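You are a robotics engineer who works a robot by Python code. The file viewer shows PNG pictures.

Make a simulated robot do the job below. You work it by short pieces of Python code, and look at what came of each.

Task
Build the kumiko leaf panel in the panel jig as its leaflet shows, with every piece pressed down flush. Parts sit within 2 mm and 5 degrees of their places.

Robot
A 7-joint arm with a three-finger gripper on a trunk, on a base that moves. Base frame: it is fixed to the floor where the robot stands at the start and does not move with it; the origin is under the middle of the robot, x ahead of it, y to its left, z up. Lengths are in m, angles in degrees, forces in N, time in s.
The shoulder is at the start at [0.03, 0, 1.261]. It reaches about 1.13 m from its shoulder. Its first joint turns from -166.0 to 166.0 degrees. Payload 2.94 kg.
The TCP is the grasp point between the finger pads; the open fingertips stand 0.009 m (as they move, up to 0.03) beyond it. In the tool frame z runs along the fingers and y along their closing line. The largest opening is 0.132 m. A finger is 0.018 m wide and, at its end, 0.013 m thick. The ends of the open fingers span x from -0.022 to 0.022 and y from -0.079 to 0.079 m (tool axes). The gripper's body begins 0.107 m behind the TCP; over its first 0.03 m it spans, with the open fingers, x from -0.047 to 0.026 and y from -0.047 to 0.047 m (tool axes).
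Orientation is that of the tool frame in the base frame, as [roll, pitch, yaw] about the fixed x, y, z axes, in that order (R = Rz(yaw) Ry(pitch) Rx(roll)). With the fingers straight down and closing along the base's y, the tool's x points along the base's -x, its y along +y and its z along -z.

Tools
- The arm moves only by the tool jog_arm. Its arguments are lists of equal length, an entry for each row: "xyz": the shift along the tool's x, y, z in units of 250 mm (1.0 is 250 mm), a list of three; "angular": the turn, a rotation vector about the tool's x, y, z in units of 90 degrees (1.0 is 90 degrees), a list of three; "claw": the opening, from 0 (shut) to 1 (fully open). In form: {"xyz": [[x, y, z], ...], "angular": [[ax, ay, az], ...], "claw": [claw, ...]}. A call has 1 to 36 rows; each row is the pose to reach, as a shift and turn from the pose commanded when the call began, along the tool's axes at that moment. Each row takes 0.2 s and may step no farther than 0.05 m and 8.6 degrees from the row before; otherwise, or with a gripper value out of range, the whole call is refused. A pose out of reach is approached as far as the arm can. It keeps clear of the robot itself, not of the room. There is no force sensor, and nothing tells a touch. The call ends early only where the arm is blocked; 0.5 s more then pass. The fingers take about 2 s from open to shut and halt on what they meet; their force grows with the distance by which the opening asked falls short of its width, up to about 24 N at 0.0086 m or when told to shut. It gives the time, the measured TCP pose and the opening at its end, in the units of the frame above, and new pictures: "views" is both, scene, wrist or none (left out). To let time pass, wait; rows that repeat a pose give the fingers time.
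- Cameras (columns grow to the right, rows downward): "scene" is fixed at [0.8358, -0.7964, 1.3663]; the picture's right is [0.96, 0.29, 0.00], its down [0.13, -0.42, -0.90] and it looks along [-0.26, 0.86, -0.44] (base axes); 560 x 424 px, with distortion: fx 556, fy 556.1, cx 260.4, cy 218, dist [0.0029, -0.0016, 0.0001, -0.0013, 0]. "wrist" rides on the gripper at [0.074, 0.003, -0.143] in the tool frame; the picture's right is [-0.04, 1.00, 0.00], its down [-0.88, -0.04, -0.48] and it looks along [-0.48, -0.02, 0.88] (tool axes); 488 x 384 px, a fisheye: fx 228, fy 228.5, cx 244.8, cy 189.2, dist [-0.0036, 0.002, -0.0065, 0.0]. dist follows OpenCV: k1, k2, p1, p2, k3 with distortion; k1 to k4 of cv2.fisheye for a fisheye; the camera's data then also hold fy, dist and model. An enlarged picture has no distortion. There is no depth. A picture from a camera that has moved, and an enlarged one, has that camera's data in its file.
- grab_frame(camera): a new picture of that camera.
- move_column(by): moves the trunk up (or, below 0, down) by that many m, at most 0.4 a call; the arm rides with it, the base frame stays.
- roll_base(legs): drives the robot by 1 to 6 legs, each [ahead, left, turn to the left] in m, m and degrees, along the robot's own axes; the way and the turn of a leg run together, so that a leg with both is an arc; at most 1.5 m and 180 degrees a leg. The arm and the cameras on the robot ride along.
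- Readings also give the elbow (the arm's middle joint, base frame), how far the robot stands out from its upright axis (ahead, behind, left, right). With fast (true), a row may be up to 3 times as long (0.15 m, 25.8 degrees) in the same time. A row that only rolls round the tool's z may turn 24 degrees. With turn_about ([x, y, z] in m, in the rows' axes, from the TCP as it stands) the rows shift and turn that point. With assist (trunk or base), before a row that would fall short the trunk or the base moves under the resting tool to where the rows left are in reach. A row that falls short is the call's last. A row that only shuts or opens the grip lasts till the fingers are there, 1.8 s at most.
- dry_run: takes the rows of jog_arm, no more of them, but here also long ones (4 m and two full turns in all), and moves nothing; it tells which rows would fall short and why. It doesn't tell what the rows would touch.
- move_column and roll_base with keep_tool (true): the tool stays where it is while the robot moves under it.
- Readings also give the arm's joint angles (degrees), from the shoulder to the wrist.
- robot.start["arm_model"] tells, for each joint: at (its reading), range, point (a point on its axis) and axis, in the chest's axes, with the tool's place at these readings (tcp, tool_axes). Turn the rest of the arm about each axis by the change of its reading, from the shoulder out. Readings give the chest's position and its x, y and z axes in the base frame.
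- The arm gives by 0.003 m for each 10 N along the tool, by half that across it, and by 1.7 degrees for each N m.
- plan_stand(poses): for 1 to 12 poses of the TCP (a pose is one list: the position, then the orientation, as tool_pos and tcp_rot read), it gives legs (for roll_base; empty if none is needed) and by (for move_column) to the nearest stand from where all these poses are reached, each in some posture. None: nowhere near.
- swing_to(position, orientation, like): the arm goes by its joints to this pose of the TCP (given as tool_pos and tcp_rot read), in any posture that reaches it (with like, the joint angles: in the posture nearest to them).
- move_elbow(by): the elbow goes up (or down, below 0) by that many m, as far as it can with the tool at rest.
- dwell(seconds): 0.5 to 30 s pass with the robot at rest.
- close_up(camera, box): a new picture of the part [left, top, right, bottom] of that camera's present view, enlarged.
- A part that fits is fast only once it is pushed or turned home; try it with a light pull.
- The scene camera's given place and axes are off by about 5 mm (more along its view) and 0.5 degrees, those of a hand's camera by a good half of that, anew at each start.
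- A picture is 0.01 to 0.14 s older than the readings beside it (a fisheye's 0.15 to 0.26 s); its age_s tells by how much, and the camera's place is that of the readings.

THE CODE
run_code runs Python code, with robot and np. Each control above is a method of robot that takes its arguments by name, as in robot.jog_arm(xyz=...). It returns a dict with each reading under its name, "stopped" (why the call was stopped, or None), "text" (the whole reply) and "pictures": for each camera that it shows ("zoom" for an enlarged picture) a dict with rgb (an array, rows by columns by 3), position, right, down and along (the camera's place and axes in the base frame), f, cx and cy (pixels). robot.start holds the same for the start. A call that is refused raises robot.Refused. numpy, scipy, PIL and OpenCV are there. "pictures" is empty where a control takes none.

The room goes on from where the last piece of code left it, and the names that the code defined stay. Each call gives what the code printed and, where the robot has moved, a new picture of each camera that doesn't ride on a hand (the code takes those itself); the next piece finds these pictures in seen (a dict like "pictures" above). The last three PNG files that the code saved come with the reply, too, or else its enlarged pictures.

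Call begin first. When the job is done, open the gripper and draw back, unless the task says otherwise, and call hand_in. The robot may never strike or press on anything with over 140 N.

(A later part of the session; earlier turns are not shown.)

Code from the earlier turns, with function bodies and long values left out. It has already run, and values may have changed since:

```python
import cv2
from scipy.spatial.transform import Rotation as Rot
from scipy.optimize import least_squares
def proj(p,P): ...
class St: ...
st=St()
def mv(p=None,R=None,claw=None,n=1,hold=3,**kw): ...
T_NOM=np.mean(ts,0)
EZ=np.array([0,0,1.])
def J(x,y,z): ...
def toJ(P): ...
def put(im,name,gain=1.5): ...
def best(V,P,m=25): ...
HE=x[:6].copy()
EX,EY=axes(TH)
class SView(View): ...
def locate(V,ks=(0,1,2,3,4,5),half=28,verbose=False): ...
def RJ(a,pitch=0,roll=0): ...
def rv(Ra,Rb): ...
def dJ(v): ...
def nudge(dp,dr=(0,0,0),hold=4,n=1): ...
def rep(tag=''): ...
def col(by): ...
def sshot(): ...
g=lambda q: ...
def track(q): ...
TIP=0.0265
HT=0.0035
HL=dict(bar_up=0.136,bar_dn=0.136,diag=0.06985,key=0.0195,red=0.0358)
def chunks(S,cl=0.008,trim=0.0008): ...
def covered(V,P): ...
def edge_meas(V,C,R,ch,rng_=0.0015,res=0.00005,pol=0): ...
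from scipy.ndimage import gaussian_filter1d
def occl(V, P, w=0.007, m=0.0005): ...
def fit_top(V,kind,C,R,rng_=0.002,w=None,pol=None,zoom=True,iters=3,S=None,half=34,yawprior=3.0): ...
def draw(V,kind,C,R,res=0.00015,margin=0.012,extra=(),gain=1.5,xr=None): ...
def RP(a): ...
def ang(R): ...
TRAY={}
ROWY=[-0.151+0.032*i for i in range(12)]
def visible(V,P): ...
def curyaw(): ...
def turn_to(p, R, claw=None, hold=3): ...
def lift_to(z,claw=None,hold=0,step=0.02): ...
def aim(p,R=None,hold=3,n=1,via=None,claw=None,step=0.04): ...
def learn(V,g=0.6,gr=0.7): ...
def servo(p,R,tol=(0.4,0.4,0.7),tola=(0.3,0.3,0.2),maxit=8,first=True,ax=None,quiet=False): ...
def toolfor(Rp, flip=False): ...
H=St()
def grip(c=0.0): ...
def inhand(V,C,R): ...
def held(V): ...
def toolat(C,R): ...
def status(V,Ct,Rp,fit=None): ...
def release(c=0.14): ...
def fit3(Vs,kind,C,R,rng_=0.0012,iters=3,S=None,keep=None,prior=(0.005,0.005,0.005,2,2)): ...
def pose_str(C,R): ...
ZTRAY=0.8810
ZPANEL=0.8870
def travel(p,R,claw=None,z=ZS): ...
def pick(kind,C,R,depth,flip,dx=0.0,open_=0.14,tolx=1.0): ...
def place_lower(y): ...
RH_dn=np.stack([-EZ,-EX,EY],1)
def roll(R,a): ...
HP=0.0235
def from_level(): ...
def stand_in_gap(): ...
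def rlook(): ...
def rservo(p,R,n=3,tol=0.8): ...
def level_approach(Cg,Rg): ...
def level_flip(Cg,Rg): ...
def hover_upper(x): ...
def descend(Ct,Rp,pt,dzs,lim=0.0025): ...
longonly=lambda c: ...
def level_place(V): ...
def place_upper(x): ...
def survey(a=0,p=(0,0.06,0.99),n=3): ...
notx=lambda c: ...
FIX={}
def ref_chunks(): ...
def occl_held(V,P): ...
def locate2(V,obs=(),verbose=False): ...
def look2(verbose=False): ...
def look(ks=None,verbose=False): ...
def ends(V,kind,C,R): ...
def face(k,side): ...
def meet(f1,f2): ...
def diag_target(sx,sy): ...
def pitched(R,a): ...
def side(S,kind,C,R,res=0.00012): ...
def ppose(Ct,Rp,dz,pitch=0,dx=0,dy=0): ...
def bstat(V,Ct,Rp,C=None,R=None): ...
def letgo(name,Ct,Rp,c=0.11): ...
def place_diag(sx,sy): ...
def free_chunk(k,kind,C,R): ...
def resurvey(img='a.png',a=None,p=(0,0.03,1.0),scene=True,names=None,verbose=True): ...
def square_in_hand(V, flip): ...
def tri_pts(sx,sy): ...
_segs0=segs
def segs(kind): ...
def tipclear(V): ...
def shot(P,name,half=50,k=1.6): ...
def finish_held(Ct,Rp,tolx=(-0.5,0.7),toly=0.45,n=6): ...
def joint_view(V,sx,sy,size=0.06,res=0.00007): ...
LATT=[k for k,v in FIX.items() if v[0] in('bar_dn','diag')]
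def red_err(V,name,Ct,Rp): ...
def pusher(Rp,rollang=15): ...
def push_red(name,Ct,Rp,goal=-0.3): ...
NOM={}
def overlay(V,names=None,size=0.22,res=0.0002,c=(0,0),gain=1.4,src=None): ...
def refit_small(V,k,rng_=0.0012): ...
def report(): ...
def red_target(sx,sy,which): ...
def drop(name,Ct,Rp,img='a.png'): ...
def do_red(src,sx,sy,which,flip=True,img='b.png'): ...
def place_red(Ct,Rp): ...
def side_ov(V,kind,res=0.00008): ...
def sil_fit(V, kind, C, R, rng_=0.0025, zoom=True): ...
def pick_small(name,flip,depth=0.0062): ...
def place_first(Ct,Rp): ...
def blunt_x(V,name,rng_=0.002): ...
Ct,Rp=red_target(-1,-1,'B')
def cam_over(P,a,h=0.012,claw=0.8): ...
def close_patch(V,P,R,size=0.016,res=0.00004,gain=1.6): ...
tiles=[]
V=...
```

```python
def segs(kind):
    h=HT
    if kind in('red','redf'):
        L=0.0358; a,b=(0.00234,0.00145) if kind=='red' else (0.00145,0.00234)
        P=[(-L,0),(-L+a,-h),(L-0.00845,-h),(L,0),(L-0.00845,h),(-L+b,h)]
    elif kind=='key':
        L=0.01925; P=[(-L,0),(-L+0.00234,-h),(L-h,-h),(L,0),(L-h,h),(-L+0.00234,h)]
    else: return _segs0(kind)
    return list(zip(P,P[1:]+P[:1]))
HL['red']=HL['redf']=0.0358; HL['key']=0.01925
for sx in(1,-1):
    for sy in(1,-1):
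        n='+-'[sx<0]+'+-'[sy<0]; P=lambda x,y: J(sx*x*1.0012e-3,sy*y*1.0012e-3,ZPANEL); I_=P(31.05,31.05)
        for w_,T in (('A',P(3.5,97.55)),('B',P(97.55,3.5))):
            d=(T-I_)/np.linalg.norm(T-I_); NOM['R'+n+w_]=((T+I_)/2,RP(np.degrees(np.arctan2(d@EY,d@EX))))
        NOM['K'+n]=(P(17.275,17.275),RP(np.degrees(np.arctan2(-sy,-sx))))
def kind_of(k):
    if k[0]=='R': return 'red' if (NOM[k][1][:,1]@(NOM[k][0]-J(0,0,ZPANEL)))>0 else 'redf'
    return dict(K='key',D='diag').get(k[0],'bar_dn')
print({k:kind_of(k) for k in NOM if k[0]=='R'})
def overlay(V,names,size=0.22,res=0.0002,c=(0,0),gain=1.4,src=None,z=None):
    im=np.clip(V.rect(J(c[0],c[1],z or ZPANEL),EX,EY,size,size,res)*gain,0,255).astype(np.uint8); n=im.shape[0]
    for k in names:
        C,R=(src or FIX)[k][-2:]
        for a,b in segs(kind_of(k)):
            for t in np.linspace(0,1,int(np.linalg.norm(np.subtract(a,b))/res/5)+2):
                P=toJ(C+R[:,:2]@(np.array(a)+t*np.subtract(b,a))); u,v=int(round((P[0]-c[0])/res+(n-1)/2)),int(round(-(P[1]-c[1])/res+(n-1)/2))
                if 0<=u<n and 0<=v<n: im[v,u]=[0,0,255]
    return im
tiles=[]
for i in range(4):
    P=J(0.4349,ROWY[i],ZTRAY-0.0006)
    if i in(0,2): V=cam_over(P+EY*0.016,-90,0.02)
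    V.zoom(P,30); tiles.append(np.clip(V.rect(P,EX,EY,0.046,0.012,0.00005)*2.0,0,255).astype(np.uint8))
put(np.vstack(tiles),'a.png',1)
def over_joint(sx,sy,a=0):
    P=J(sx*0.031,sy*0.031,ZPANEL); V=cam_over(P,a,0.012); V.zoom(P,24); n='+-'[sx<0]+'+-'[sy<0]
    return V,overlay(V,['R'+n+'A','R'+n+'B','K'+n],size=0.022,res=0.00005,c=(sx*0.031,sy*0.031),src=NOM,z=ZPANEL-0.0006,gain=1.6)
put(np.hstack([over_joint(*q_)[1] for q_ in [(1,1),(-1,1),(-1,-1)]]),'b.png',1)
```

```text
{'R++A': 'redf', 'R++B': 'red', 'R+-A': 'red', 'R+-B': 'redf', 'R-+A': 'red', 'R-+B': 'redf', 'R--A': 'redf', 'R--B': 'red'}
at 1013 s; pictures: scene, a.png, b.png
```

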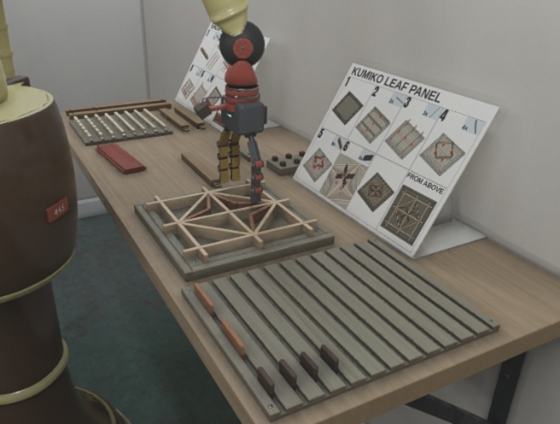

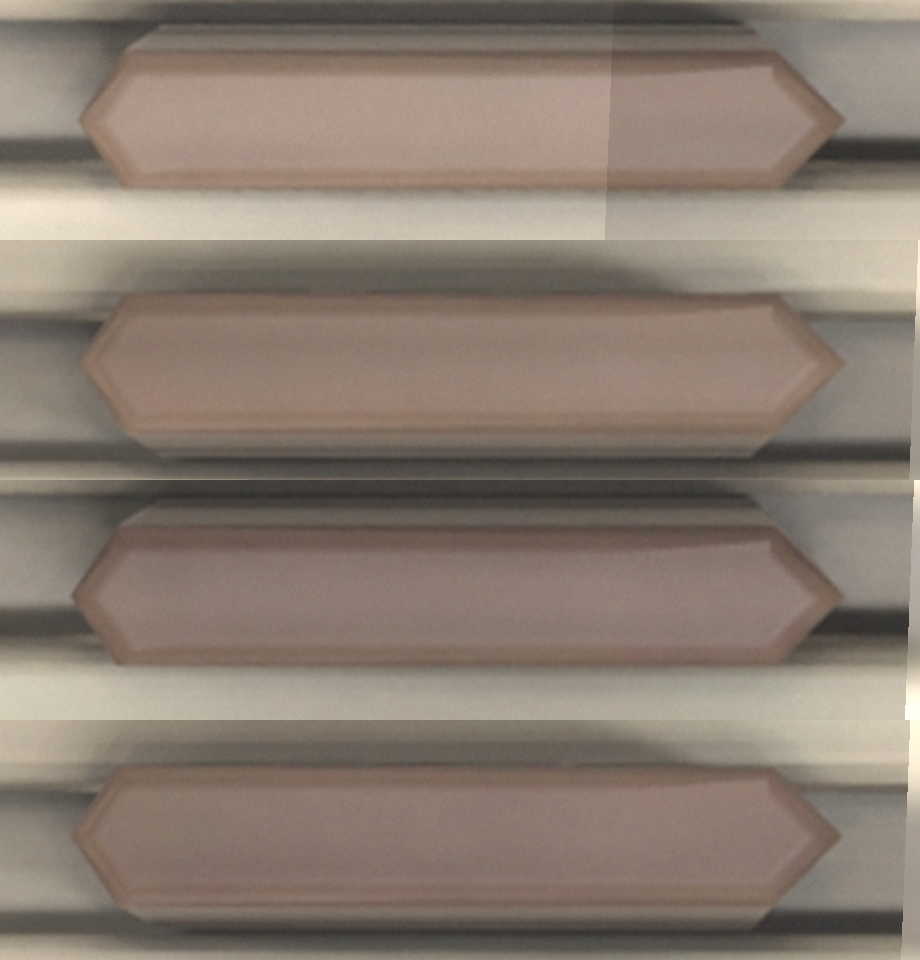

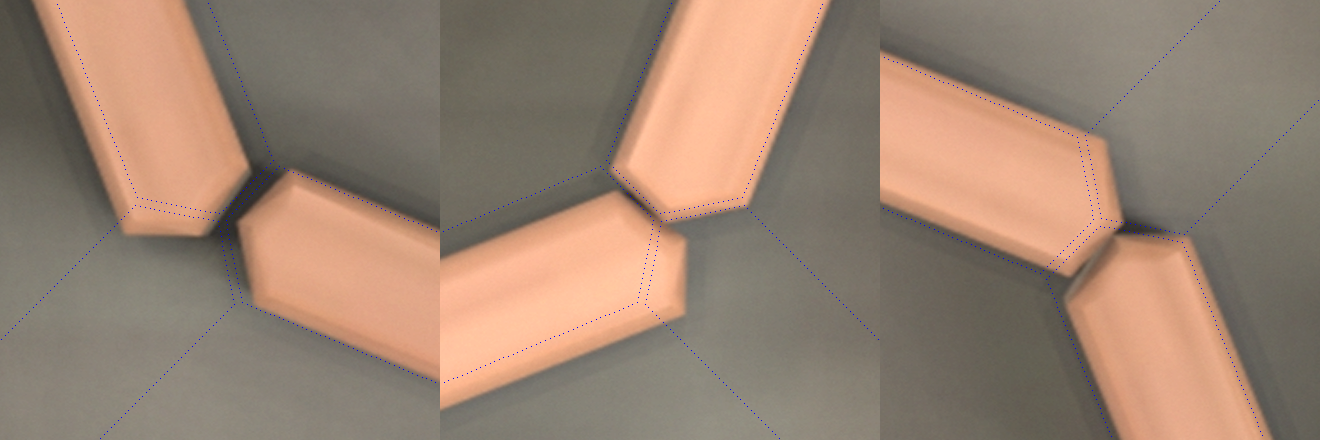

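```python
def blunt_meas(V,kind,C,R,rng_=0.0012):
    # lengthwise shift from the outline of the blunt end: its foot when it faces the camera, else its top
    P=C-R[:,0]*HL[kind]; near=(V.o-P)@R[:,0]<-0.012; dz=HP-0.00065 if near else 0.00065
    if best(V,P,70) is None or best(V,P,70)['f']<1100: V.zoom(P,28)
    ch=[c for c in chunks(segs(kind),cl=0.02,trim=0.001) if c[2][0]<-0.3]; d=0
    for it in range(2):
        M=edge_meas(V,C-R[:,2]*dz+R[:,0]*d,R,ch,rng_ if it==0 else 0.0006,pol=0); ds=np.array([m[0]/c[2][0] for c,m in zip(ch,M)]); d+=ds.mean()
    print('   blunt shift',round(d*1000,2),'faces',np.round(ds*1000,2),np.round(M[:,1],1),'foot' if near else 'top'); return d
def squared(flip):
    F=toolfor(np.eye(3),flip); r=Rot.from_matrix(H.R@F).as_rotvec()
    H.R=Rot.from_rotvec([0,r[1],np.radians(-0.05)]).as_matrix()@F; H.t[1]=-0.00007
def pick_at(kind,C,R,flip,depth=0.0062,dx=0.0,open_=0.14,refit=True):
    Rt=toolfor(R,flip); tgt=lambda C: C+R[:,0]*dx+Rt[:,1]*(-H.y0)+EZ*(TIP-depth)
    pt=tgt(C); travel(pt,Rt,open_)
    V=servo(pt+EZ*(depth+0.006),Rt,tol=(2,2,2),tola=(0.6,0.4,0.6),maxit=3,quiet=True)
    if refit:
        C2,R2,info=fit_top(V,kind,C,R,yawprior=0.2); print(' found',pose_str(C2,R2),info['inl'],info['n'],V.ok); assert np.linalg.norm(C-C2)<0.002
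        C=C+R[:,1]*((C2-C)@R[:,1])
    pt=tgt(C); V=servo(pt,Rt,tol=(1.5 if kind!='key' else 1.0,0.8,0.6),tola=(0.6,0.4,0.6),maxit=6,quiet=True)
    w=grip(); assert 0.005<w<0.009
    V=look(); inhand(V,C,R); H.kind=kind; squared(flip)
    lift_to(st.p[2]+0.028,step=0.008,hold=3); V=look(); C,R=held(V)
    d=blunt_meas(V,kind,C,R)
    if abs(d)<0.0015: inhand(V,C+R[:,0]*d,R)
    print(' in hand',np.round(H.t*1000,2),'w',st.last['gripper_width'],V.ok)
    return V
def red_target(sx,sy,which,s0=0.0003):
    O,A,B,I=tri_pts(sx,sy); T=A if which=='A' else B; C0,R0=NOM['R'+'+-'[sx<0]+'+-'[sy<0]+which]
    Bl=C0-R0[:,0]*HL['red']; d=T-Bl; Lf=np.linalg.norm(d); d/=Lf; room=Lf-2*HL['red']; s=min(s0,room)
    print('room beyond nominal',round(room*1000,2),'shift',round(s*1000,2))
    return Bl+d*(HL['red']+s),RP(np.degrees(np.arctan2(d@EY,d@EX)))
def blunt_x(V,name,rng_=0.002):
    kind,C,R=FIX[name]; C2,R,info=sil_fit(V,kind,C,R); C=C+R[:,1]*((C2-C)@R[:,1])
    ch=[c for c in chunks(segs(kind),cl=0.02,trim=0.001) if c[2][0]<-0.3]
    for it in range(2):
        M=edge_meas(V,C-EZ*0.00065,R,ch,rng_ if it==0 else 0.0008,pol=1); ds=np.array([m[0]/c[2][0] for c,m in zip(ch,M)])
        C=C+R[:,0]*ds[M[:,1].argmax()]
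    FIX[name]=(kind,C,R); C0,R0=NOM[name]
    b=R0.T@((C-R[:,0]*HL[kind])-(C0-R0[:,0]*HL[kind]))*1000
    print('  ',name,'blunt end off nominal',np.round(b[:2],2),'yaw',round((ang(R)-ang(R0)+180)%360-180,2),np.round(ds*1000,2),np.round(M[:,1],1)); return b
def drop(name,Ct,Rp,img='a.png'):
    release(0.075); kind=H.kind; H.kind=None
    nudge(EZ*0.012,n=2,hold=0); nudge(EZ*0.01,hold=0); FIX[name]=(kind,Ct,Rp)
    P=Ct-Rp[:,0]*HL[kind]; Rt=st.roff.T@st.R; o=Rt@(T_NOM+HE[:3]); aim(np.array([P[0]-o[0],P[1]-o[1],ZPANEL+TIP+0.02]),claw=0.6,hold=4)
    V=look(); learn(V,0.5,0); S=SView(); blunt_x(V,name); kind,C,R=FIX[name]; S.zoom(C,46)
    put(np.vstack([draw(V,kind,C-EZ*0.0006,R,res=0.0001,margin=0.016),draw(S,kind,C,R,res=0.0001,margin=0.016)]),img,1)
    return V
V=resurvey('c.png',scene=False,names=LATT,verbose=False)
V=pick_at('red',J(0.3398,ROWY[0],ZTRAY),RP(0),False); put(draw(V,'red',*held(V),res=0.0001),'c.png',1)
Ct,Rp=red_target(1,-1,'A'); place_first(Ct,Rp); V=finish_held(Ct,Rp,tolx=(-0.4,0.4)); shot(Ct,'a.png'); V=drop('R+-A',Ct,Rp,'b.png')
```

```text
found [ 340.05 -151.12  881.  ] yaw 0.07 pitch 0.00 17 19 3
   blunt shift -0.47 faces [ 0.05 -0.05] [13.1 11.3] top
 in hand [ 0.29 -0.07 20.46] w 0.0069 2
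room beyond nominal -0.09 shift -0.09
  feet -x [-3.87  0.61 -6.2 ] +x [-3.87  0.83 -6.19] load [ 0.9 -0.5  1.2] 82/88
  feet -x [ -3.3    1.22 -14.93] +x [ -3.3    1.46 -14.99] load [ 1.3 -1.1  0.5] 82/85
  feet -x [ -0.47   0.45 -15.55] +x [ -0.47   0.55 -15.82] load [ 0.3 -0.1 -0.2] 78/83
   tips above 1.78
  feet -x [ -0.49   0.6  -15.56] +x [ -0.49   0.71 -15.78] load [ 0.6 -0.6 -0.3] 78/83
   tips above 1.8
  feet -x [  0.27  -0.36 -16.98] +x [  0.27  -0.19 -17.07] load [ 0.2 -0.   0.9] 76/81
   tips above 0.44
  feet -x [ -1.07   0.15 -16.44] +x [ -1.07   0.36 -16.53] load [ 1.4 -0.4  1.1] 75/80
   tips above 0.98
  feet -x [ -0.02   0.36 -16.02] +x [ -0.02   0.53 -16.13] load [ 1.  -0.6  1.1] 78/83
   tips above 1.39
   R+-A blunt end off nominal [-1.11  0.38] yaw 0.11 [0.09 0.13] [6.5 4.9]
at 1049 s; pictures: scene, c.png, a.png, b.png
```

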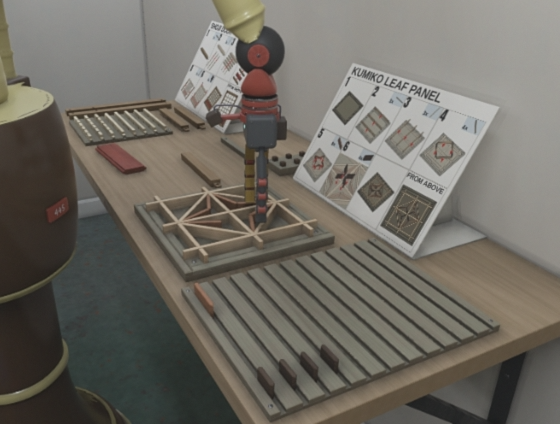

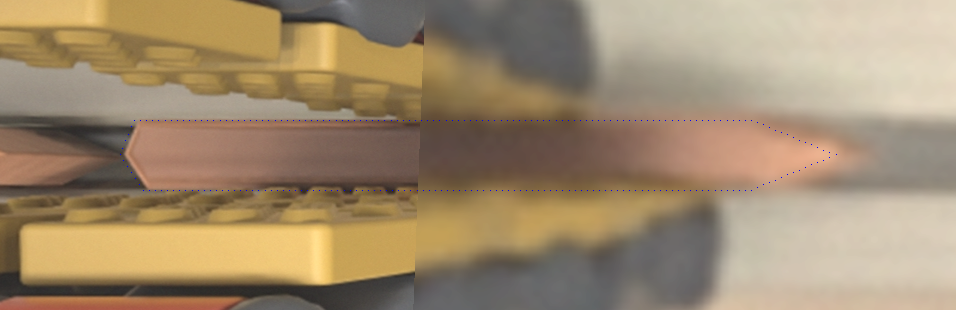

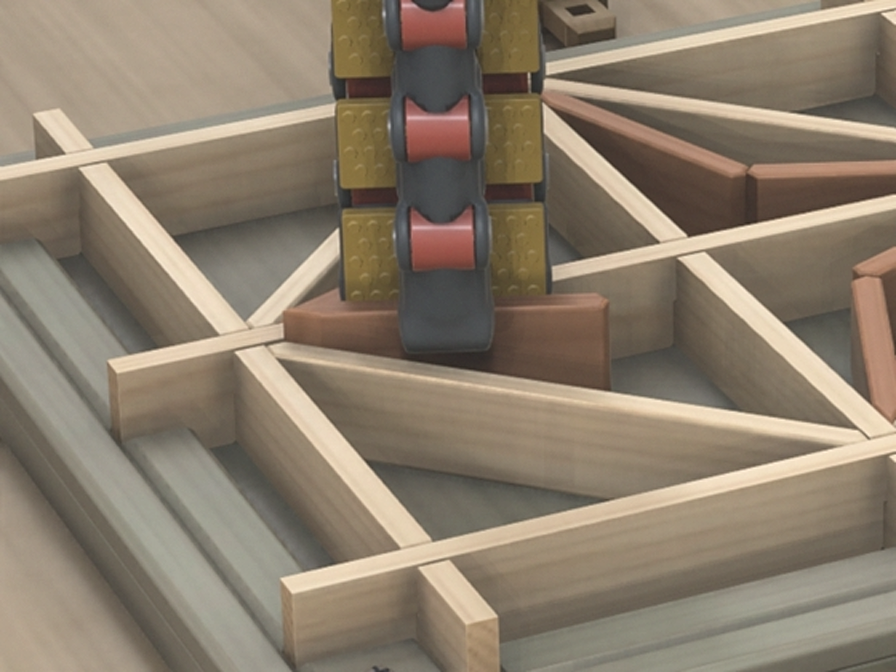

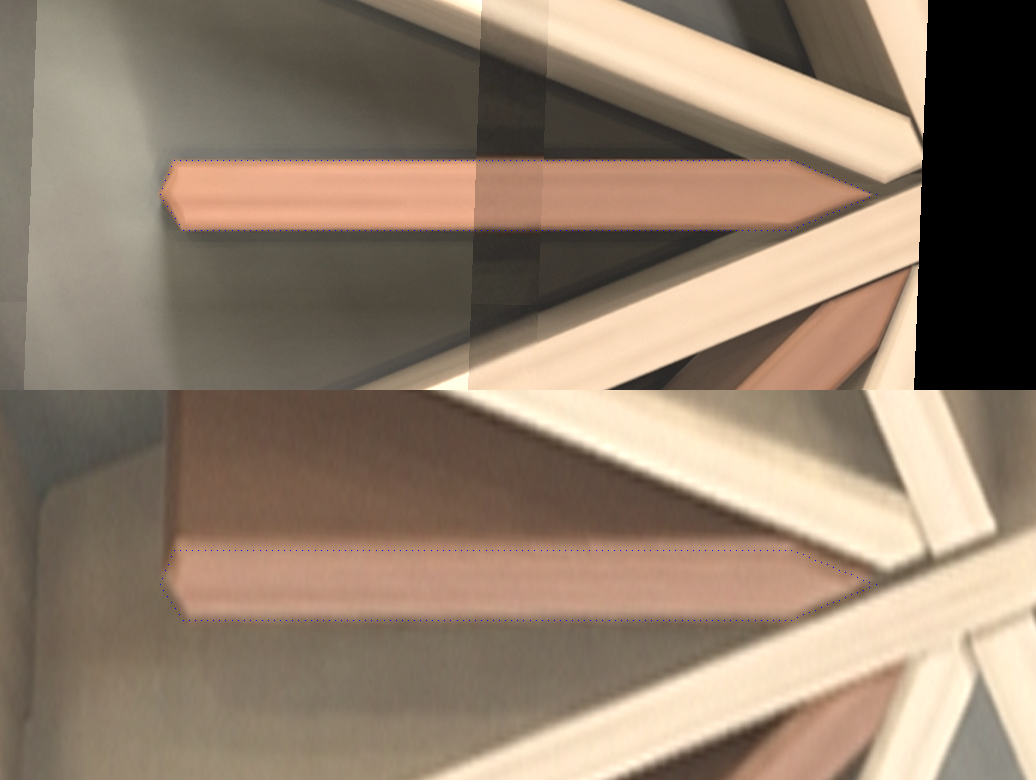

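```python
def pinch_pose(name,flip,c=0.060,dip=0.005,th=9):
    kind,C,R=FIX[name]; Rt=toolfor(pitched(R,th),flip)
    return C-R[:,0]*(c-HL[kind])-EZ*dip-Rt[:,2]*TIP+Rt[:,1]*0.0001,Rt
def pinch_down(name,flip,**kw):
    pt,Rt=pinch_pose(name,flip,**kw); travel(pt,Rt,0.082)
    V=servo(pt+EZ*0.0095,Rt,tol=(0.9,0.5,1.0),tola=(0.5,0.6,0.5),maxit=6,quiet=True)
    for i in range(3):
        aim(pt,n=3 if i==0 else 1); V=look(); e=FIX[name][2].T@(V.tp-pt)*1000; print('  pinch pose error',np.round(e,2),V.ok)
        if e[2]>2.0: 
            aim(pt+EZ*0.009,n=2); raise RuntimeError('fingers held up')
        learn(V,0.5,0)
        if abs(e[1])<0.7 and abs(e[2])<0.9: break
    return V
def adjust_red(name,flip,gx=0.0005,gy=0.0,**kw):
    V=pinch_down(name,flip,**kw); kind,C,R=FIX[name]; C0,R0=NOM[name]
    w=grip(0.03); V=look(); inhand(V,C,R); H.kind=kind; squared(flip); learn(V,0.6,0); print('  w',w)
    Bt=C0-R0[:,0]*(HL[kind]-gx)+R0[:,1]*gy; z=V.tp[2]
    for i in range(6):
        Cc,Rc=held(V); B=Cc-Rc[:,0]*HL[kind]; eb=R0.T@(B-Bt)*1000; print('  blunt end vs goal',np.round(eb,2),V.ok)
        if abs(eb[0])<0.35 and abs(eb[1])<0.35: break
        p=V.tp-(B-Bt); p[2]=z; aim(p,n=2); V=look(); learn(V,0.4,0)
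    Cc,Rc=held(V); Cc=Cc.copy(); Cc[2]=ZPANEL
    return drop(name,Cc,RP(ang(Rc)),'b.png')
V=adjust_red('R+-A',False,gx=0.0005,gy=-0.0002)
```

```text
pinch pose error [-0.37 -0.11  0.24] 81/97
  w 0.0074
  blunt end vs goal [-1.61  0.56 -0.  ] 80/103
  blunt end vs goal [-0.09 -0.07  0.59] 79/98
   R+-A blunt end off nominal [0.05 0.13] yaw -0.0 [0.03 0.03] [6.  4.3]
at 1060 s; pictures: scene, b.png
```

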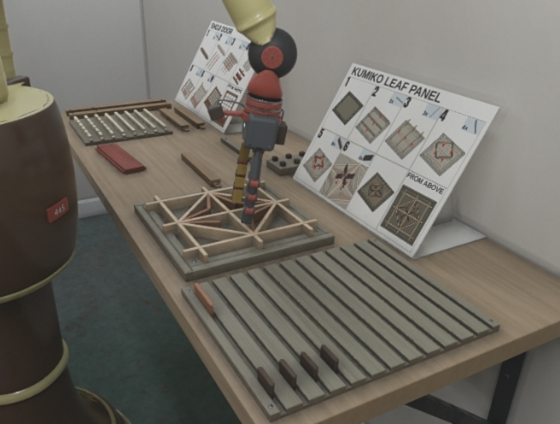

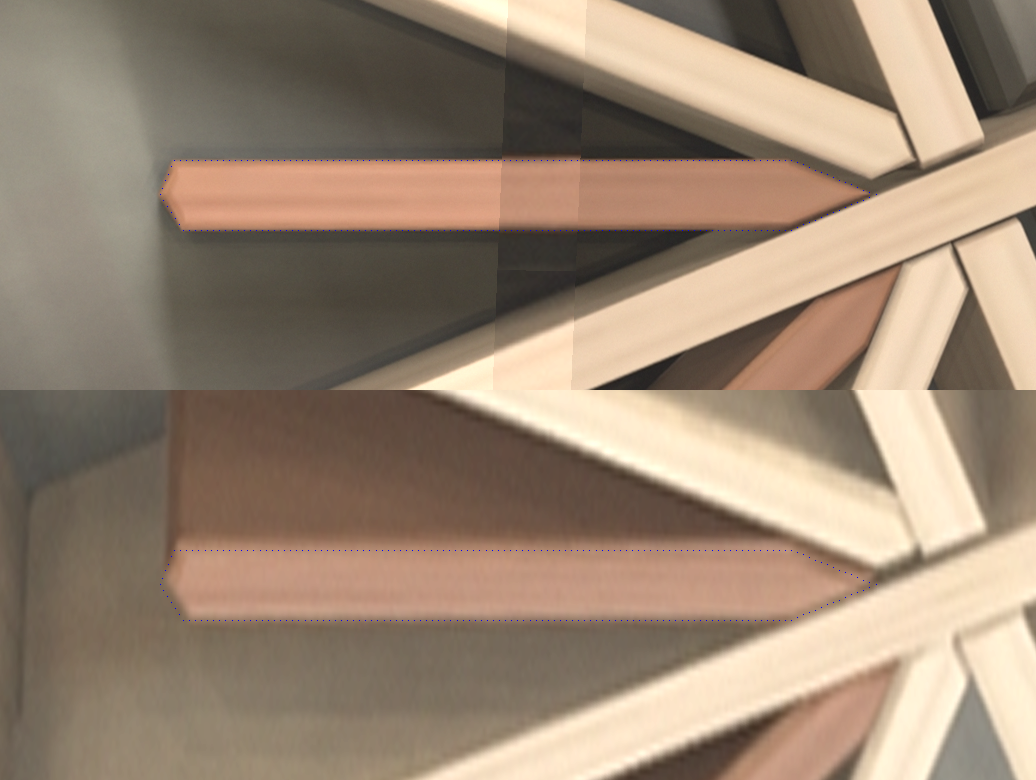

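```python
RX,RY=0.166,-0.1735; ZTOP_T=0.8751
def stand_red():
    Ct=J(RX,RY,ZTOP_T); Rp=RP(90); pt,Rt=toolat(Ct,Rp); travel(pt,Rt)
    V=servo(pt+EZ*0.016,Rt,tol=(1.2,1.2,1.5),tola=(0.6,0.5,0.6),maxit=4,quiet=True)
    aim(pt+EZ*0.003,n=3); V=look(); status(V,Ct,Rp); learn(V,0.6,0)
    for i in range(3):
        aim(pt+EZ*0.0002,n=2); V=look(); status(V,Ct,Rp); e=Rp.T@(held(V)[0]-Ct)
        if e[2]<0.0009 and e[0]>-0.0015: break
        learn(V,0.6,0)
    Cc,Rc=held(V); kind=H.kind
    release(0.09); H.kind=None; aim(pt+EZ*0.02,n=3,hold=0)
    return see_red(kind,np.r_[Cc[:2],ZTOP_T],RP(ang(Rc)))
def see_red(kind,C,R):
    travel(J(RX,-0.15,0.95),RJ(0),0.4,z=0.95); aim(J(RX,-0.15,0.95),RJ(0),hold=3); V=look(); learn(V,0.8,0.7)
    C,R,info=fit_top(V,kind,C-EZ*0.0005,R,rng_=0.003); d=blunt_meas(V,kind,C+EZ*0.0005,R); C=C+EZ*0.0005+R[:,0]*d
    print('standing',kind,pose_str(C,R),info['inl'],info['n'],V.ok); V.zoom(C-R[:,0]*0.03,24)
    put(draw(V,kind,C-EZ*0.0006,R,res=0.00008),'c.png',1)
    return C,R
def level_red(C,R):
    E=C-R[:,0]*0.0358-EZ*HP/2; st.roff=np.eye(3)
    lift_to(0.98); mv(J(RX,-0.28,1.0),RJ(0),claw=0.15,hold=0); mv(J(RX,-0.28,0.98),RH_dn,hold=0); mv(J(RX,-0.28,0.9),hold=0)
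    V=rservo(E-EY*0.040,RH_dn)
    y=min(-0.1905-0.0275,toJ(E)[1]-0.0085); V=rservo(J(toJ(E)[0],y,E[2]),RH_dn,n=3)
    S=SView(); q=S.zoom(E,46); put(q['rgb'],'a.png'); q=V.zoom(E,50); put(q['rgb'],'b.png',2.0); print(toJ(E),toJ(V.tp))
    return V
V=pick_at('red',J(0.235,ROWY[0],ZTRAY),RP(0),True)
Cg,Rg=stand_red(); assert toJ(Cg)[1]>-0.177
V=level_red(Cg,Rg)
```

```text
found [ 235.25 -151.    881.  ] yaw -0.02 pitch 0.00 16 19 2
   blunt shift -0.15 faces [-0.16  0.16] [5.8 5.3] foot
 in hand [ 0.38 -0.07 20.04] w 0.0066 3
tool-held err [ 0.26 -1.22  2.72] tilt/yaw [-0.15  0.14 -0.3 ] load [-0.3  1.2  0.3] scr 1
tool-held err [ 0.08 -0.17  0.81] tilt/yaw [-0.07  0.13 -0.3 ] load [-0.1  0.1 -0.6] scr 1
   blunt shift 0.93 faces [ 0.1  -0.09] [3.7 2.4] foot
standing red [ 167.14 -173.58  875.1 ] yaw 89.86 pitch 0.00 13 19 2
  rservo [-0.21  0.13  1.02] [0.02 0.01 0.17] -173.9
  rservo [ 1.28 -1.77 -0.26] [-0.13  0.04  0.17] -173.8
  rservo [-0.5  -0.24  0.55] [-0.12  0.06  0.08] -173.9
  rservo [-1.3  -0.15 -1.55] [-0.01  0.04  0.11] -173.9
  rservo [ 0.13 -1.19  0.72] [ 0.02 -0.05  0.23] -173.6
  rservo [ 0.96  0.09 -0.21] [-0.01  0.    0.11] -173.6
[ 0.1671 -0.2094  0.8633] [ 0.168  -0.2179  0.8631]
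at 1099 s; pictures: scene, c.png, a.png, b.png
```

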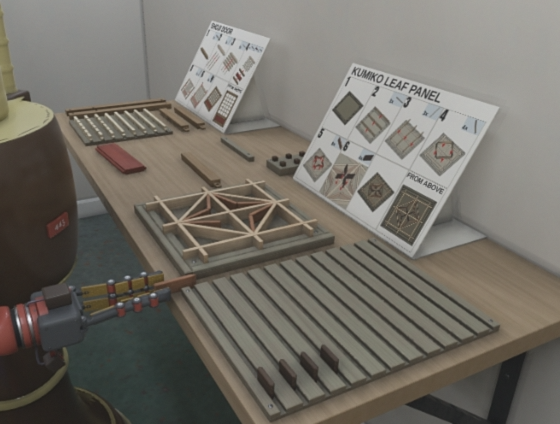

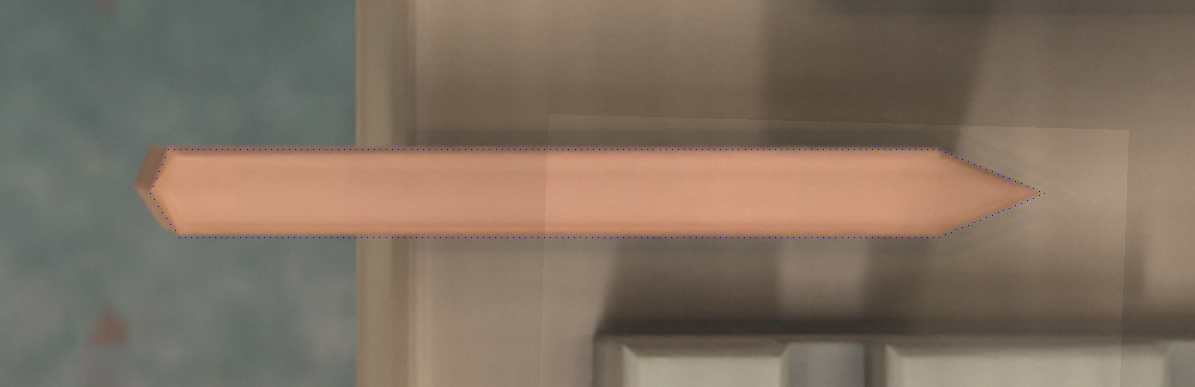

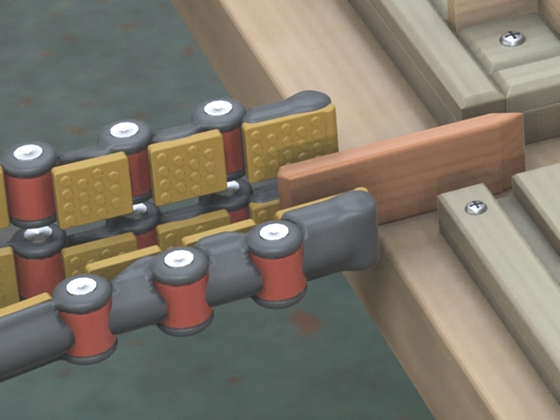

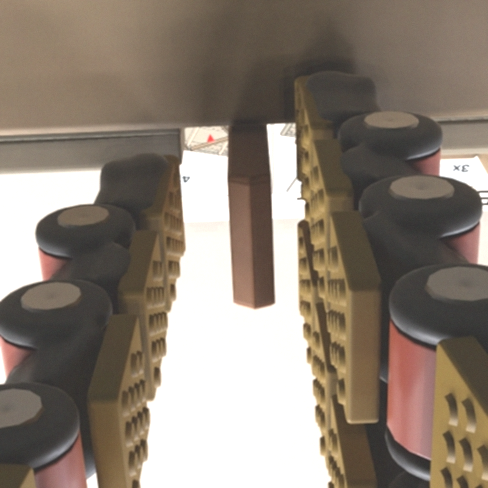

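```python
def flip_red(C,R):
    w=grip(); print('width',w); assert 0.005<w<0.009
    V=rlook(); learn(V,0.7,0); Cf=C-EZ*(HP+0.0012); inhand(V,Cf,R@np.diag([1.,-1,-1])); H.kind='redf'
    nudge(EZ*0.04,n=5,hold=1); R0=st.R.copy(); mv(None,roll(R0,90),hold=0,astep=15); mv(None,roll(R0,180),hold=4,astep=15)
    V=rlook(); learn(V,0.8,1.0)
    Ct=J(RX,RY+0.0003,ZTOP_T); Rp=RP(90); pt,Rt=toolat(Ct,Rp)
    aim(pt+EZ*0.02,Rt,n=2); V=rlook(); learn(V,0.6,0); aim(pt+EZ*0.005,n=3); V=rlook(); learn(V,0.6,0); status(V,Ct,Rp)
    for i in range(3):
        aim(pt+EZ*0.0002,n=2); V=rlook(); status(V,Ct,Rp); e=Rp.T@(held(V)[0]-Ct)
        if e[2]<0.0012 and e[0]>-0.002: break
        learn(V,0.6,0)
    put(side_ov(V,'red'),'a.png',1.5)
    return V
_side_ov=side_ov
V=flip_red(Cg,Rg)
```

```text
width 0.0068
tool-held err [1.26 0.16 3.74] tilt/yaw [ 0.1   0.02 -0.23] load [-0.5 -0.1  0.5] scr 0
tool-held err [0.76 0.32 0.38] tilt/yaw [ 0.2   0.03 -0.23] load [-0.8 -0.6 -0.2] scr 0
at 1110 s; pictures: scene, a.png
```

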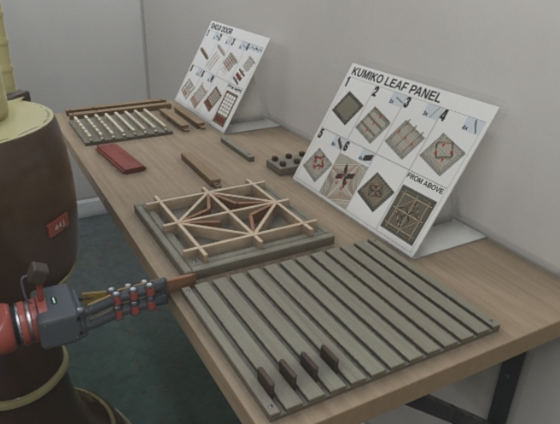

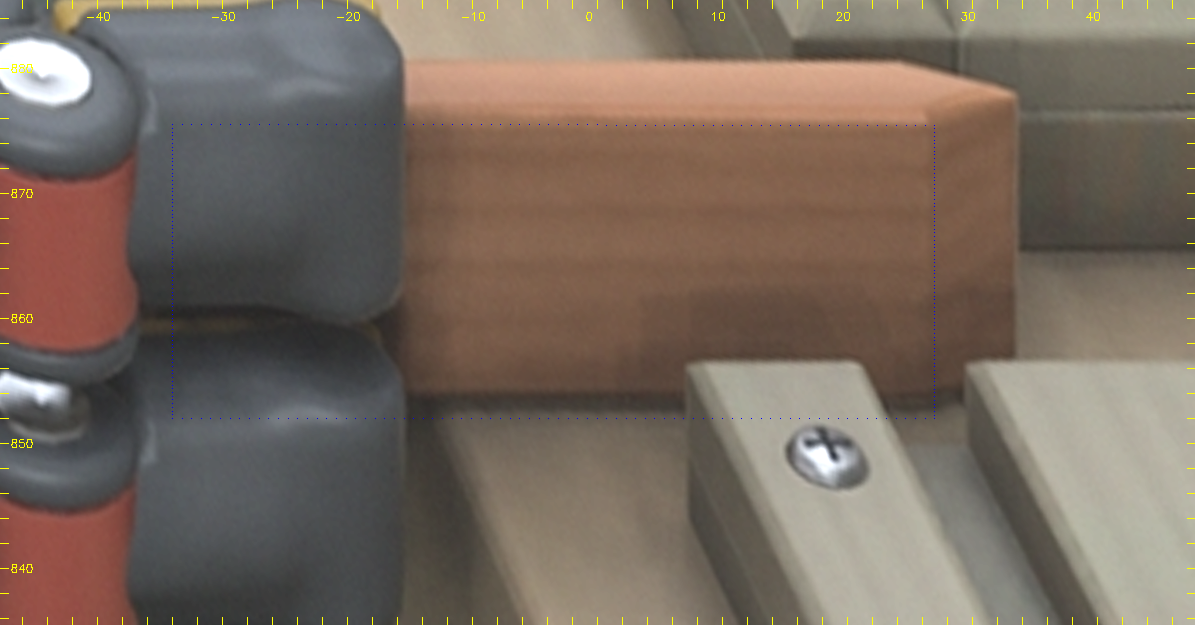

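```python
def leave_level(V):
    Cc,Rc=held(V); release(0.10); H.kind=None; mv(hold=2); nudge(-EY*0.03,n=4,hold=0)
    mv(J(RX,-0.28,1.0),hold=0); mv(None,RJ(180),hold=0); st.roff=np.eye(3); st.off=np.array([0.001,0.002,-0.002])
    turn_to(J(RX,-0.15,0.98),RJ(0),0.4)
    return see_red('redf',np.r_[Cc[:2],ZTOP_T],RP(ang(Rc)))
Cg,Rg=leave_level(V); shot(Cg,'a.png')
```

```text
blunt shift 0.55 faces [-0.69  0.7 ] [3.2 3.5] foot
standing redf [ 165.17 -172.81  875.1 ] yaw 89.62 pitch 0.00 17 19 2
at 1128 s; pictures: scene, c.png, a.png
```

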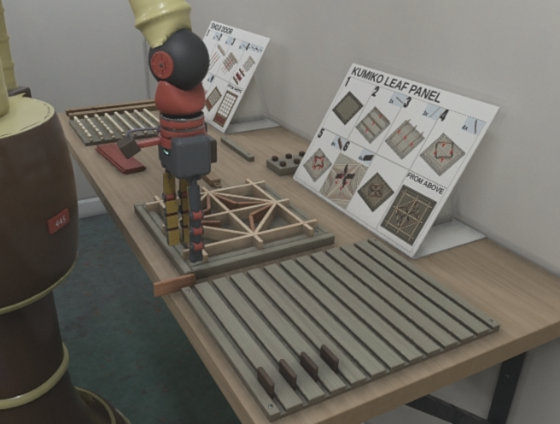

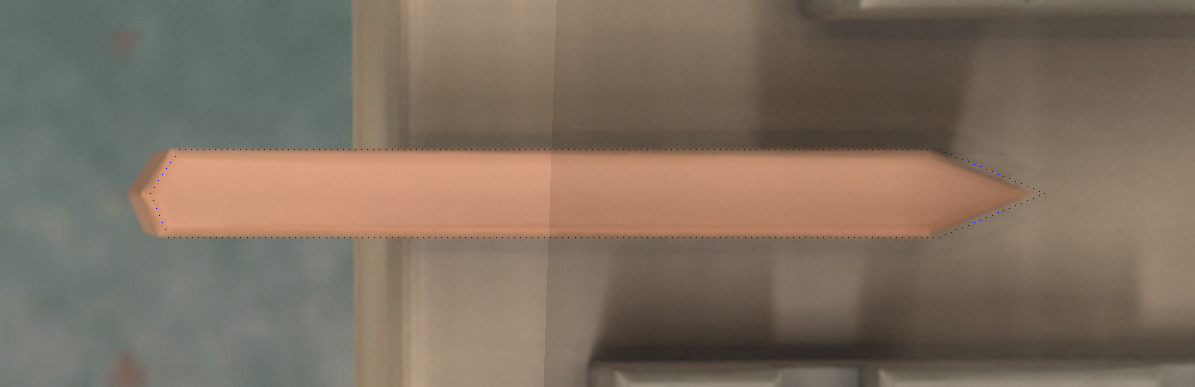

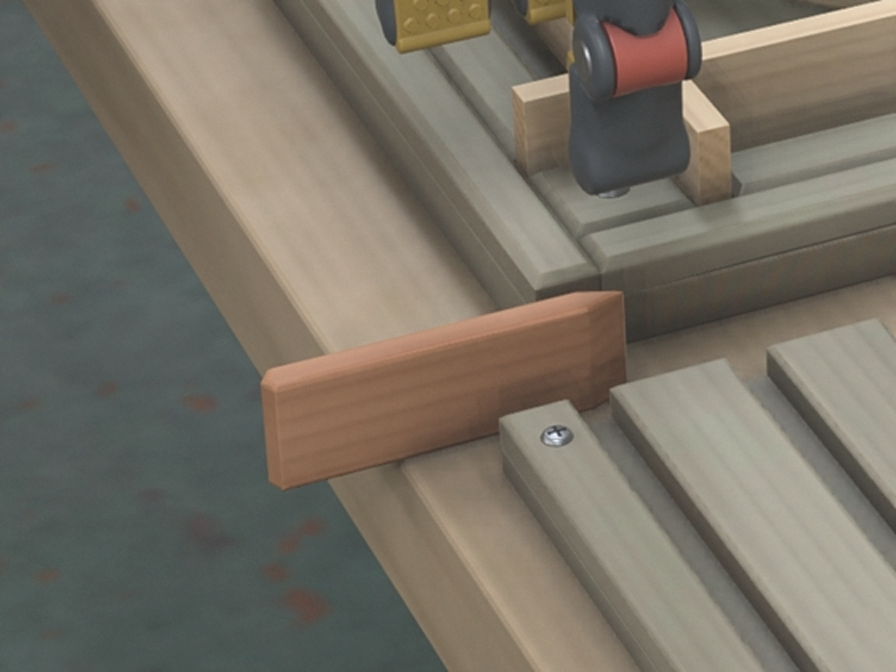

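```python
def pinch_pick(kind,C,R,c=0.0585,dip=0.0055,th=11):
    Rt=toolfor(pitched(R,th),True); pt=C-R[:,0]*(c-HL[kind])-EZ*dip-Rt[:,2]*TIP+Rt[:,1]*0.0001
    travel(pt,Rt,0.12,z=0.95); V=servo(pt+EZ*0.014,Rt,tol=(1.5,1.2,1.5),tola=(0.5,0.6,0.5),maxit=3,quiet=True)
    V=servo(pt,Rt,tol=(0.9,0.7,0.7),tola=(0.5,0.6,0.5),maxit=6,quiet=True); print(' pinch error',np.round(R.T@(V.tp-pt)*1000,2))
    w=grip(); assert 0.005<w<0.009
    V=look(); inhand(V,C,R); H.kind=kind; squared(True)
    lift_to(st.p[2]+0.03,step=0.008,hold=3); V=look(); C,R=held(V); d=blunt_meas(V,kind,C,R,0.0015)
    if abs(d)<0.002: inhand(V,C+R[:,0]*d,R)
    C,R=held(V); V.zoom(C+R[:,0]*0.025,30); put(np.vstack([draw(V,kind,C-R[:,2]*0.0006,R,res=0.00008)]),'c.png',1); put(side_ov(V,'red'),'b.png',1.5)
    print(' in hand',np.round(H.t*1000,2),'w',st.last['gripper_width'],V.ok)
    return V
_side0=side_ov
def side_ov(V,kind,res=0.00008): return _side0(V,kind,res)
V=pinch_pick('redf',Cg-EY*0.0007,Rg)
```

```text
pinch error [-0.43  0.5  -0.2 ]
   blunt shift 0.17 faces [ 0.23 -0.23] [4.3 6. ] foot
 in hand [-23.61  -0.07  26.02] w 0.0074 1
at 1136 s; pictures: scene, c.png, b.png
```

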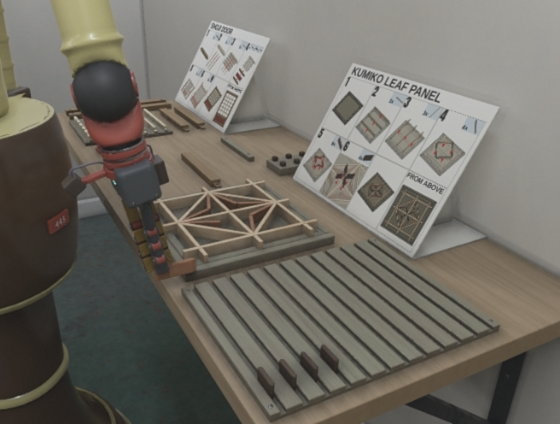

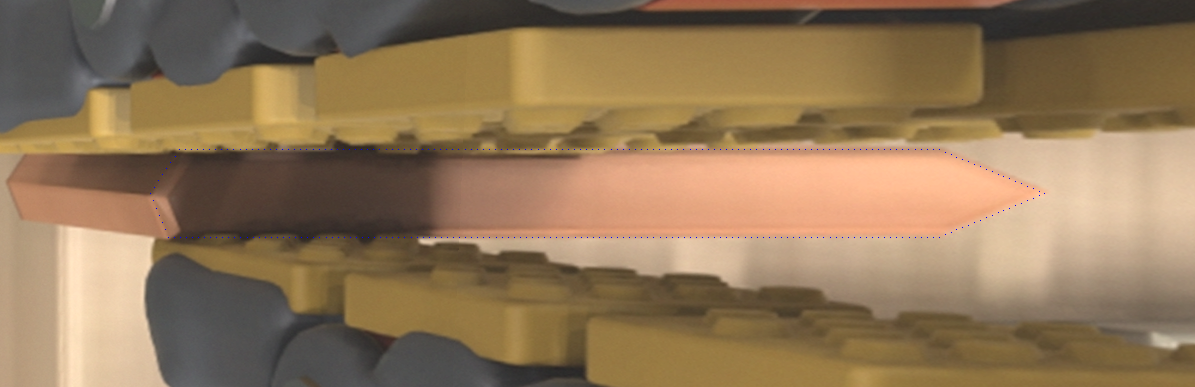

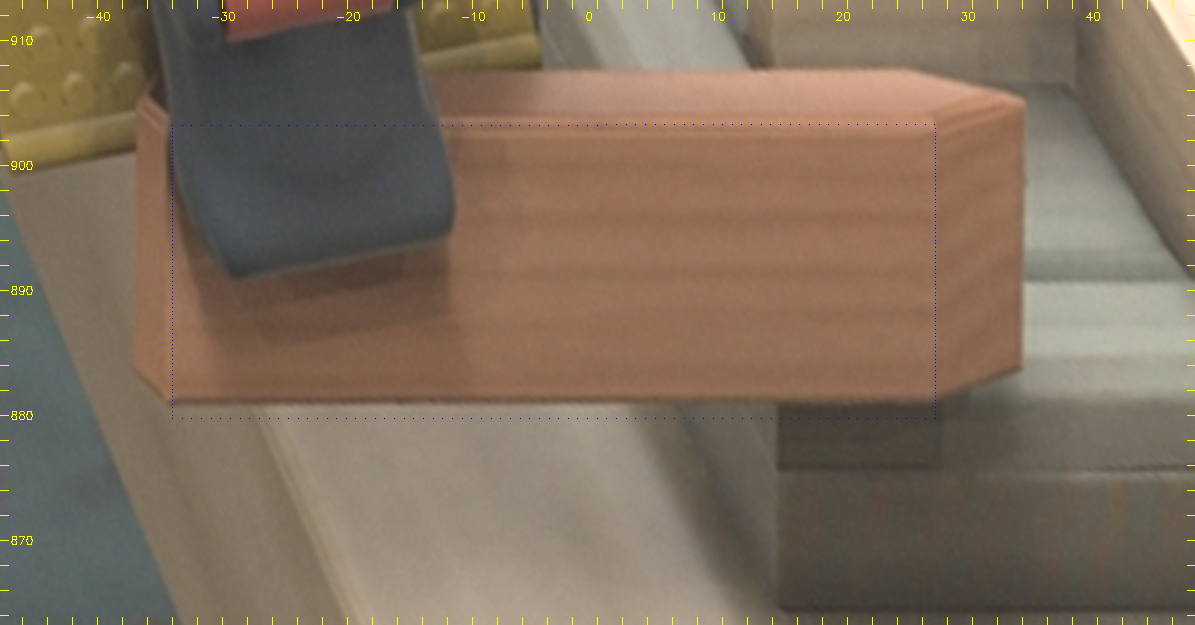

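```python
def place_red(Ct,Rp,dx=0.0005):
    PI=-3.5
    p,Rt=toolat(*ppose(Ct,Rp,HP+0.0060,PI,-0.002)); 
    if np.linalg.norm(st.p-st.off-p)>0.02: travel(p,Rt)
    V=servo(p,Rt,tol=(1.0,0.7,1.0),tola=(0.4,0.5,0.35),maxit=5,quiet=True)
    p,Rt=toolat(*ppose(Ct,Rp,HP-0.0007,PI,-0.002)); aim(p,n=3); V=look(); e=bstat(V,Ct,Rp); learn(V,0.4,0)
    dy=0
    for tr in range(2):
        for i in range(5):
            p,Rt=toolat(*ppose(Ct,Rp,HP-0.0007,PI,dx,dy)); aim(p,Rt if tr and not i else None,n=2); V=look(); e=bstat(V,Ct,Rp)
            if e[1][0]>-0.1 and abs(e[0][1])<0.7: break
            if e[1][0]<=-0.1: dx+=0.0001-e[1][0]/1000
            if abs(e[0][1])>=0.7: dy-=0.7*e[0][1]/1000
        p,Rt=toolat(*ppose(Ct,Rp,HP-0.0045,0,dx,dy)); aim(p,Rt,n=4); V=look(); e=bstat(V,Ct,Rp)
        if e[0][2]<-2.2 and e[1][2]<-2.2: break
        dx+=0.0005
    put(side_ov(V,'red'),'a.png',1.5)
    assert e[0][2]<-2 and e[1][2]<-2
    learn(V,0.4,0)
    return V
def to_floor(Ct,Rp,gx=0.0,n=5):
    p,Rt=toolat(*ppose(Ct,Rp,0.009,0,-0.0002)); aim(p,n=4); V=look(); e=bstat(V,Ct,Rp); assert e[0][2]<-12
    dx=dy=0; dz=0.0002
    for i in range(n):
        p,Rt=toolat(*ppose(Ct,Rp,dz,0,dx,dy)); aim(p,n=3 if i==0 else 1); V=look(); e=bstat(V,Ct,Rp)
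        ex,ey,ez=e[0]; ez+=HP*1000
        if abs(ex)<0.5 and abs(ey)<0.45 and ez<1.3: break
        dx-=0.6*ex/1000; dy-=0.6*ey/1000
        if ez>1.3: dz=max(dz-0.0008,-0.0015)
    return V
Ct,Rp=red_target(1,-1,'B'); V=place_red(Ct,Rp); V=to_floor(Ct,Rp); put(side_ov(V,'red'),'b.png',1.5)
```

```text
room beyond nominal 2.1 shift 0.3
  feet -x [-1.58  0.21  1.39] +x [-1.73  0.17 -3.18] load [-0.5 -0.2  0.1] 101/115
  feet -x [-0.23  0.43  1.28] +x [-0.37  0.39 -3.23] load [ 0.7 -0.5  0.2] 103/116
  feet -x [ 0.15 -0.4   0.01] +x [ 0.01 -0.45 -4.49] load [0.8 0.4 1.5] 104/116
  feet -x [ 0.61  0.26 -4.68] +x [ 0.61  0.19 -4.91] load [ 0.2 -0.1  0.2] 106/114
  feet -x [  0.6    0.58 -15.21] +x [  0.6    0.48 -15.53] load [-1.  -0.4  0.7] 95/111
  feet -x [  0.47   0.43 -23.6 ] +x [  0.47   0.35 -23.88] load [-0.6 -0.2  0.3] 91/104
at 1155 s; pictures: scene, a.png, b.png
```

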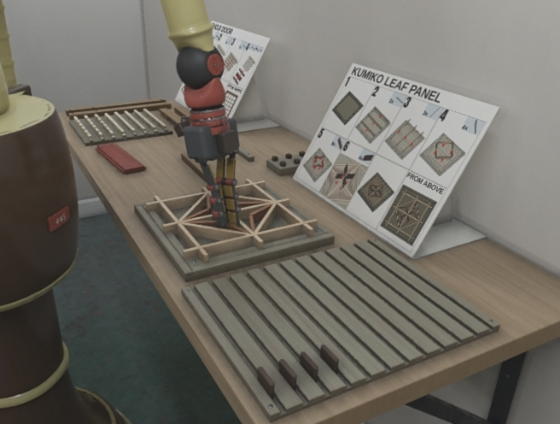

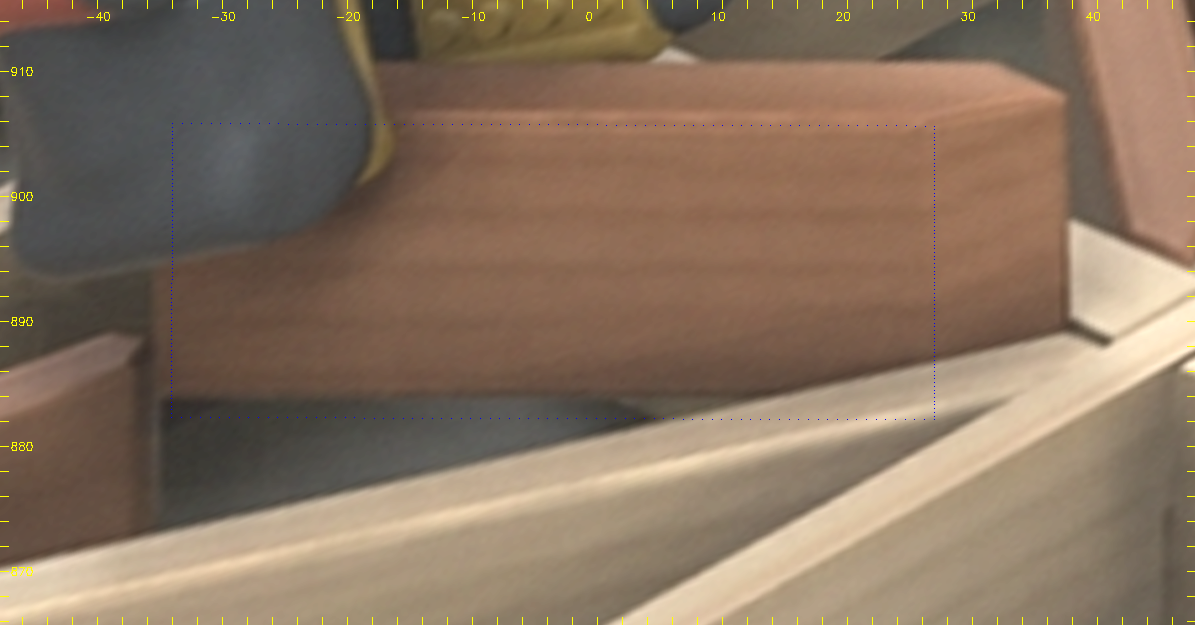

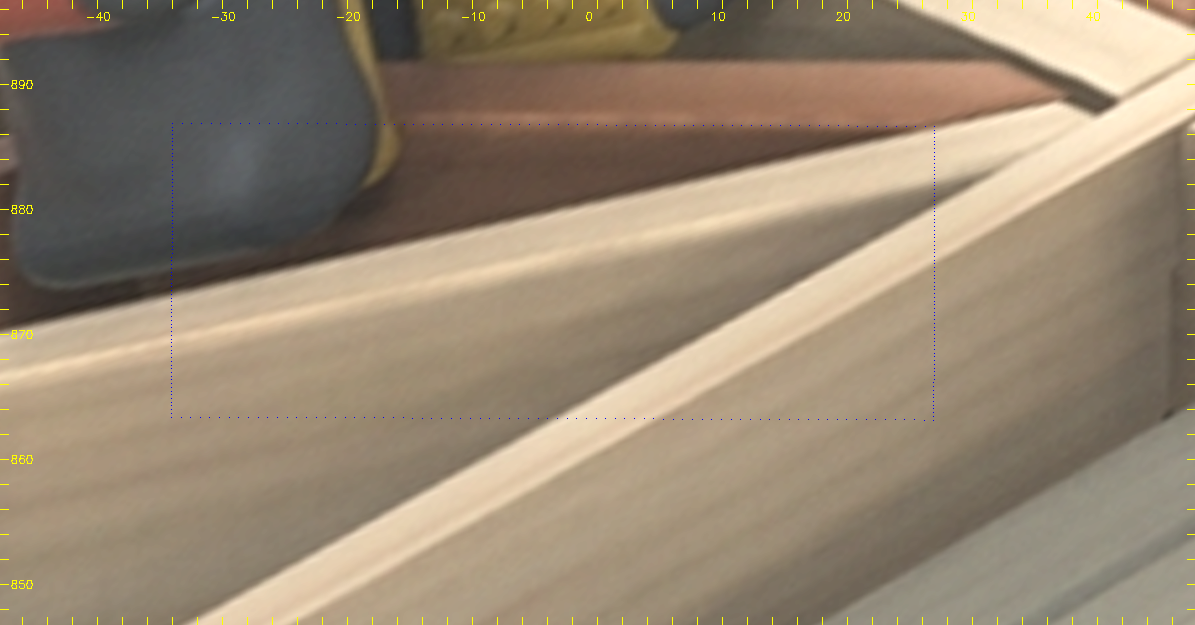

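```python
def joint_img(V,sx,sy):
    n='+-'[sx<0]+'+-'[sy<0]; V.zoom(J(sx*0.031,sy*0.031,ZPANEL),24)
    return overlay(V,['R'+n+'A','R'+n+'B','K'+n],size=0.024,res=0.00005,c=(sx*0.031,sy*0.031),src=NOM,z=ZPANEL-0.0009,gain=1.6)
V=drop('R+-B',Ct,Rp,'b.png'); blunt_x(V,'R+-A'); put(joint_img(V,1,-1),'a.png',1)
V=resurvey('c.png',scene=False,names=LATT,verbose=False)
```

```text
R+-B blunt end off nominal [0.25 0.62] yaw -0.34 [ 0.05 -0.  ] [8.1 9.2]
   R+-A blunt end off nominal [0.6  0.09] yaw 0.32 [-0.    0.21] [6.3 4.9]
at 1165 s; pictures: scene, b.png, a.png, c.png
```

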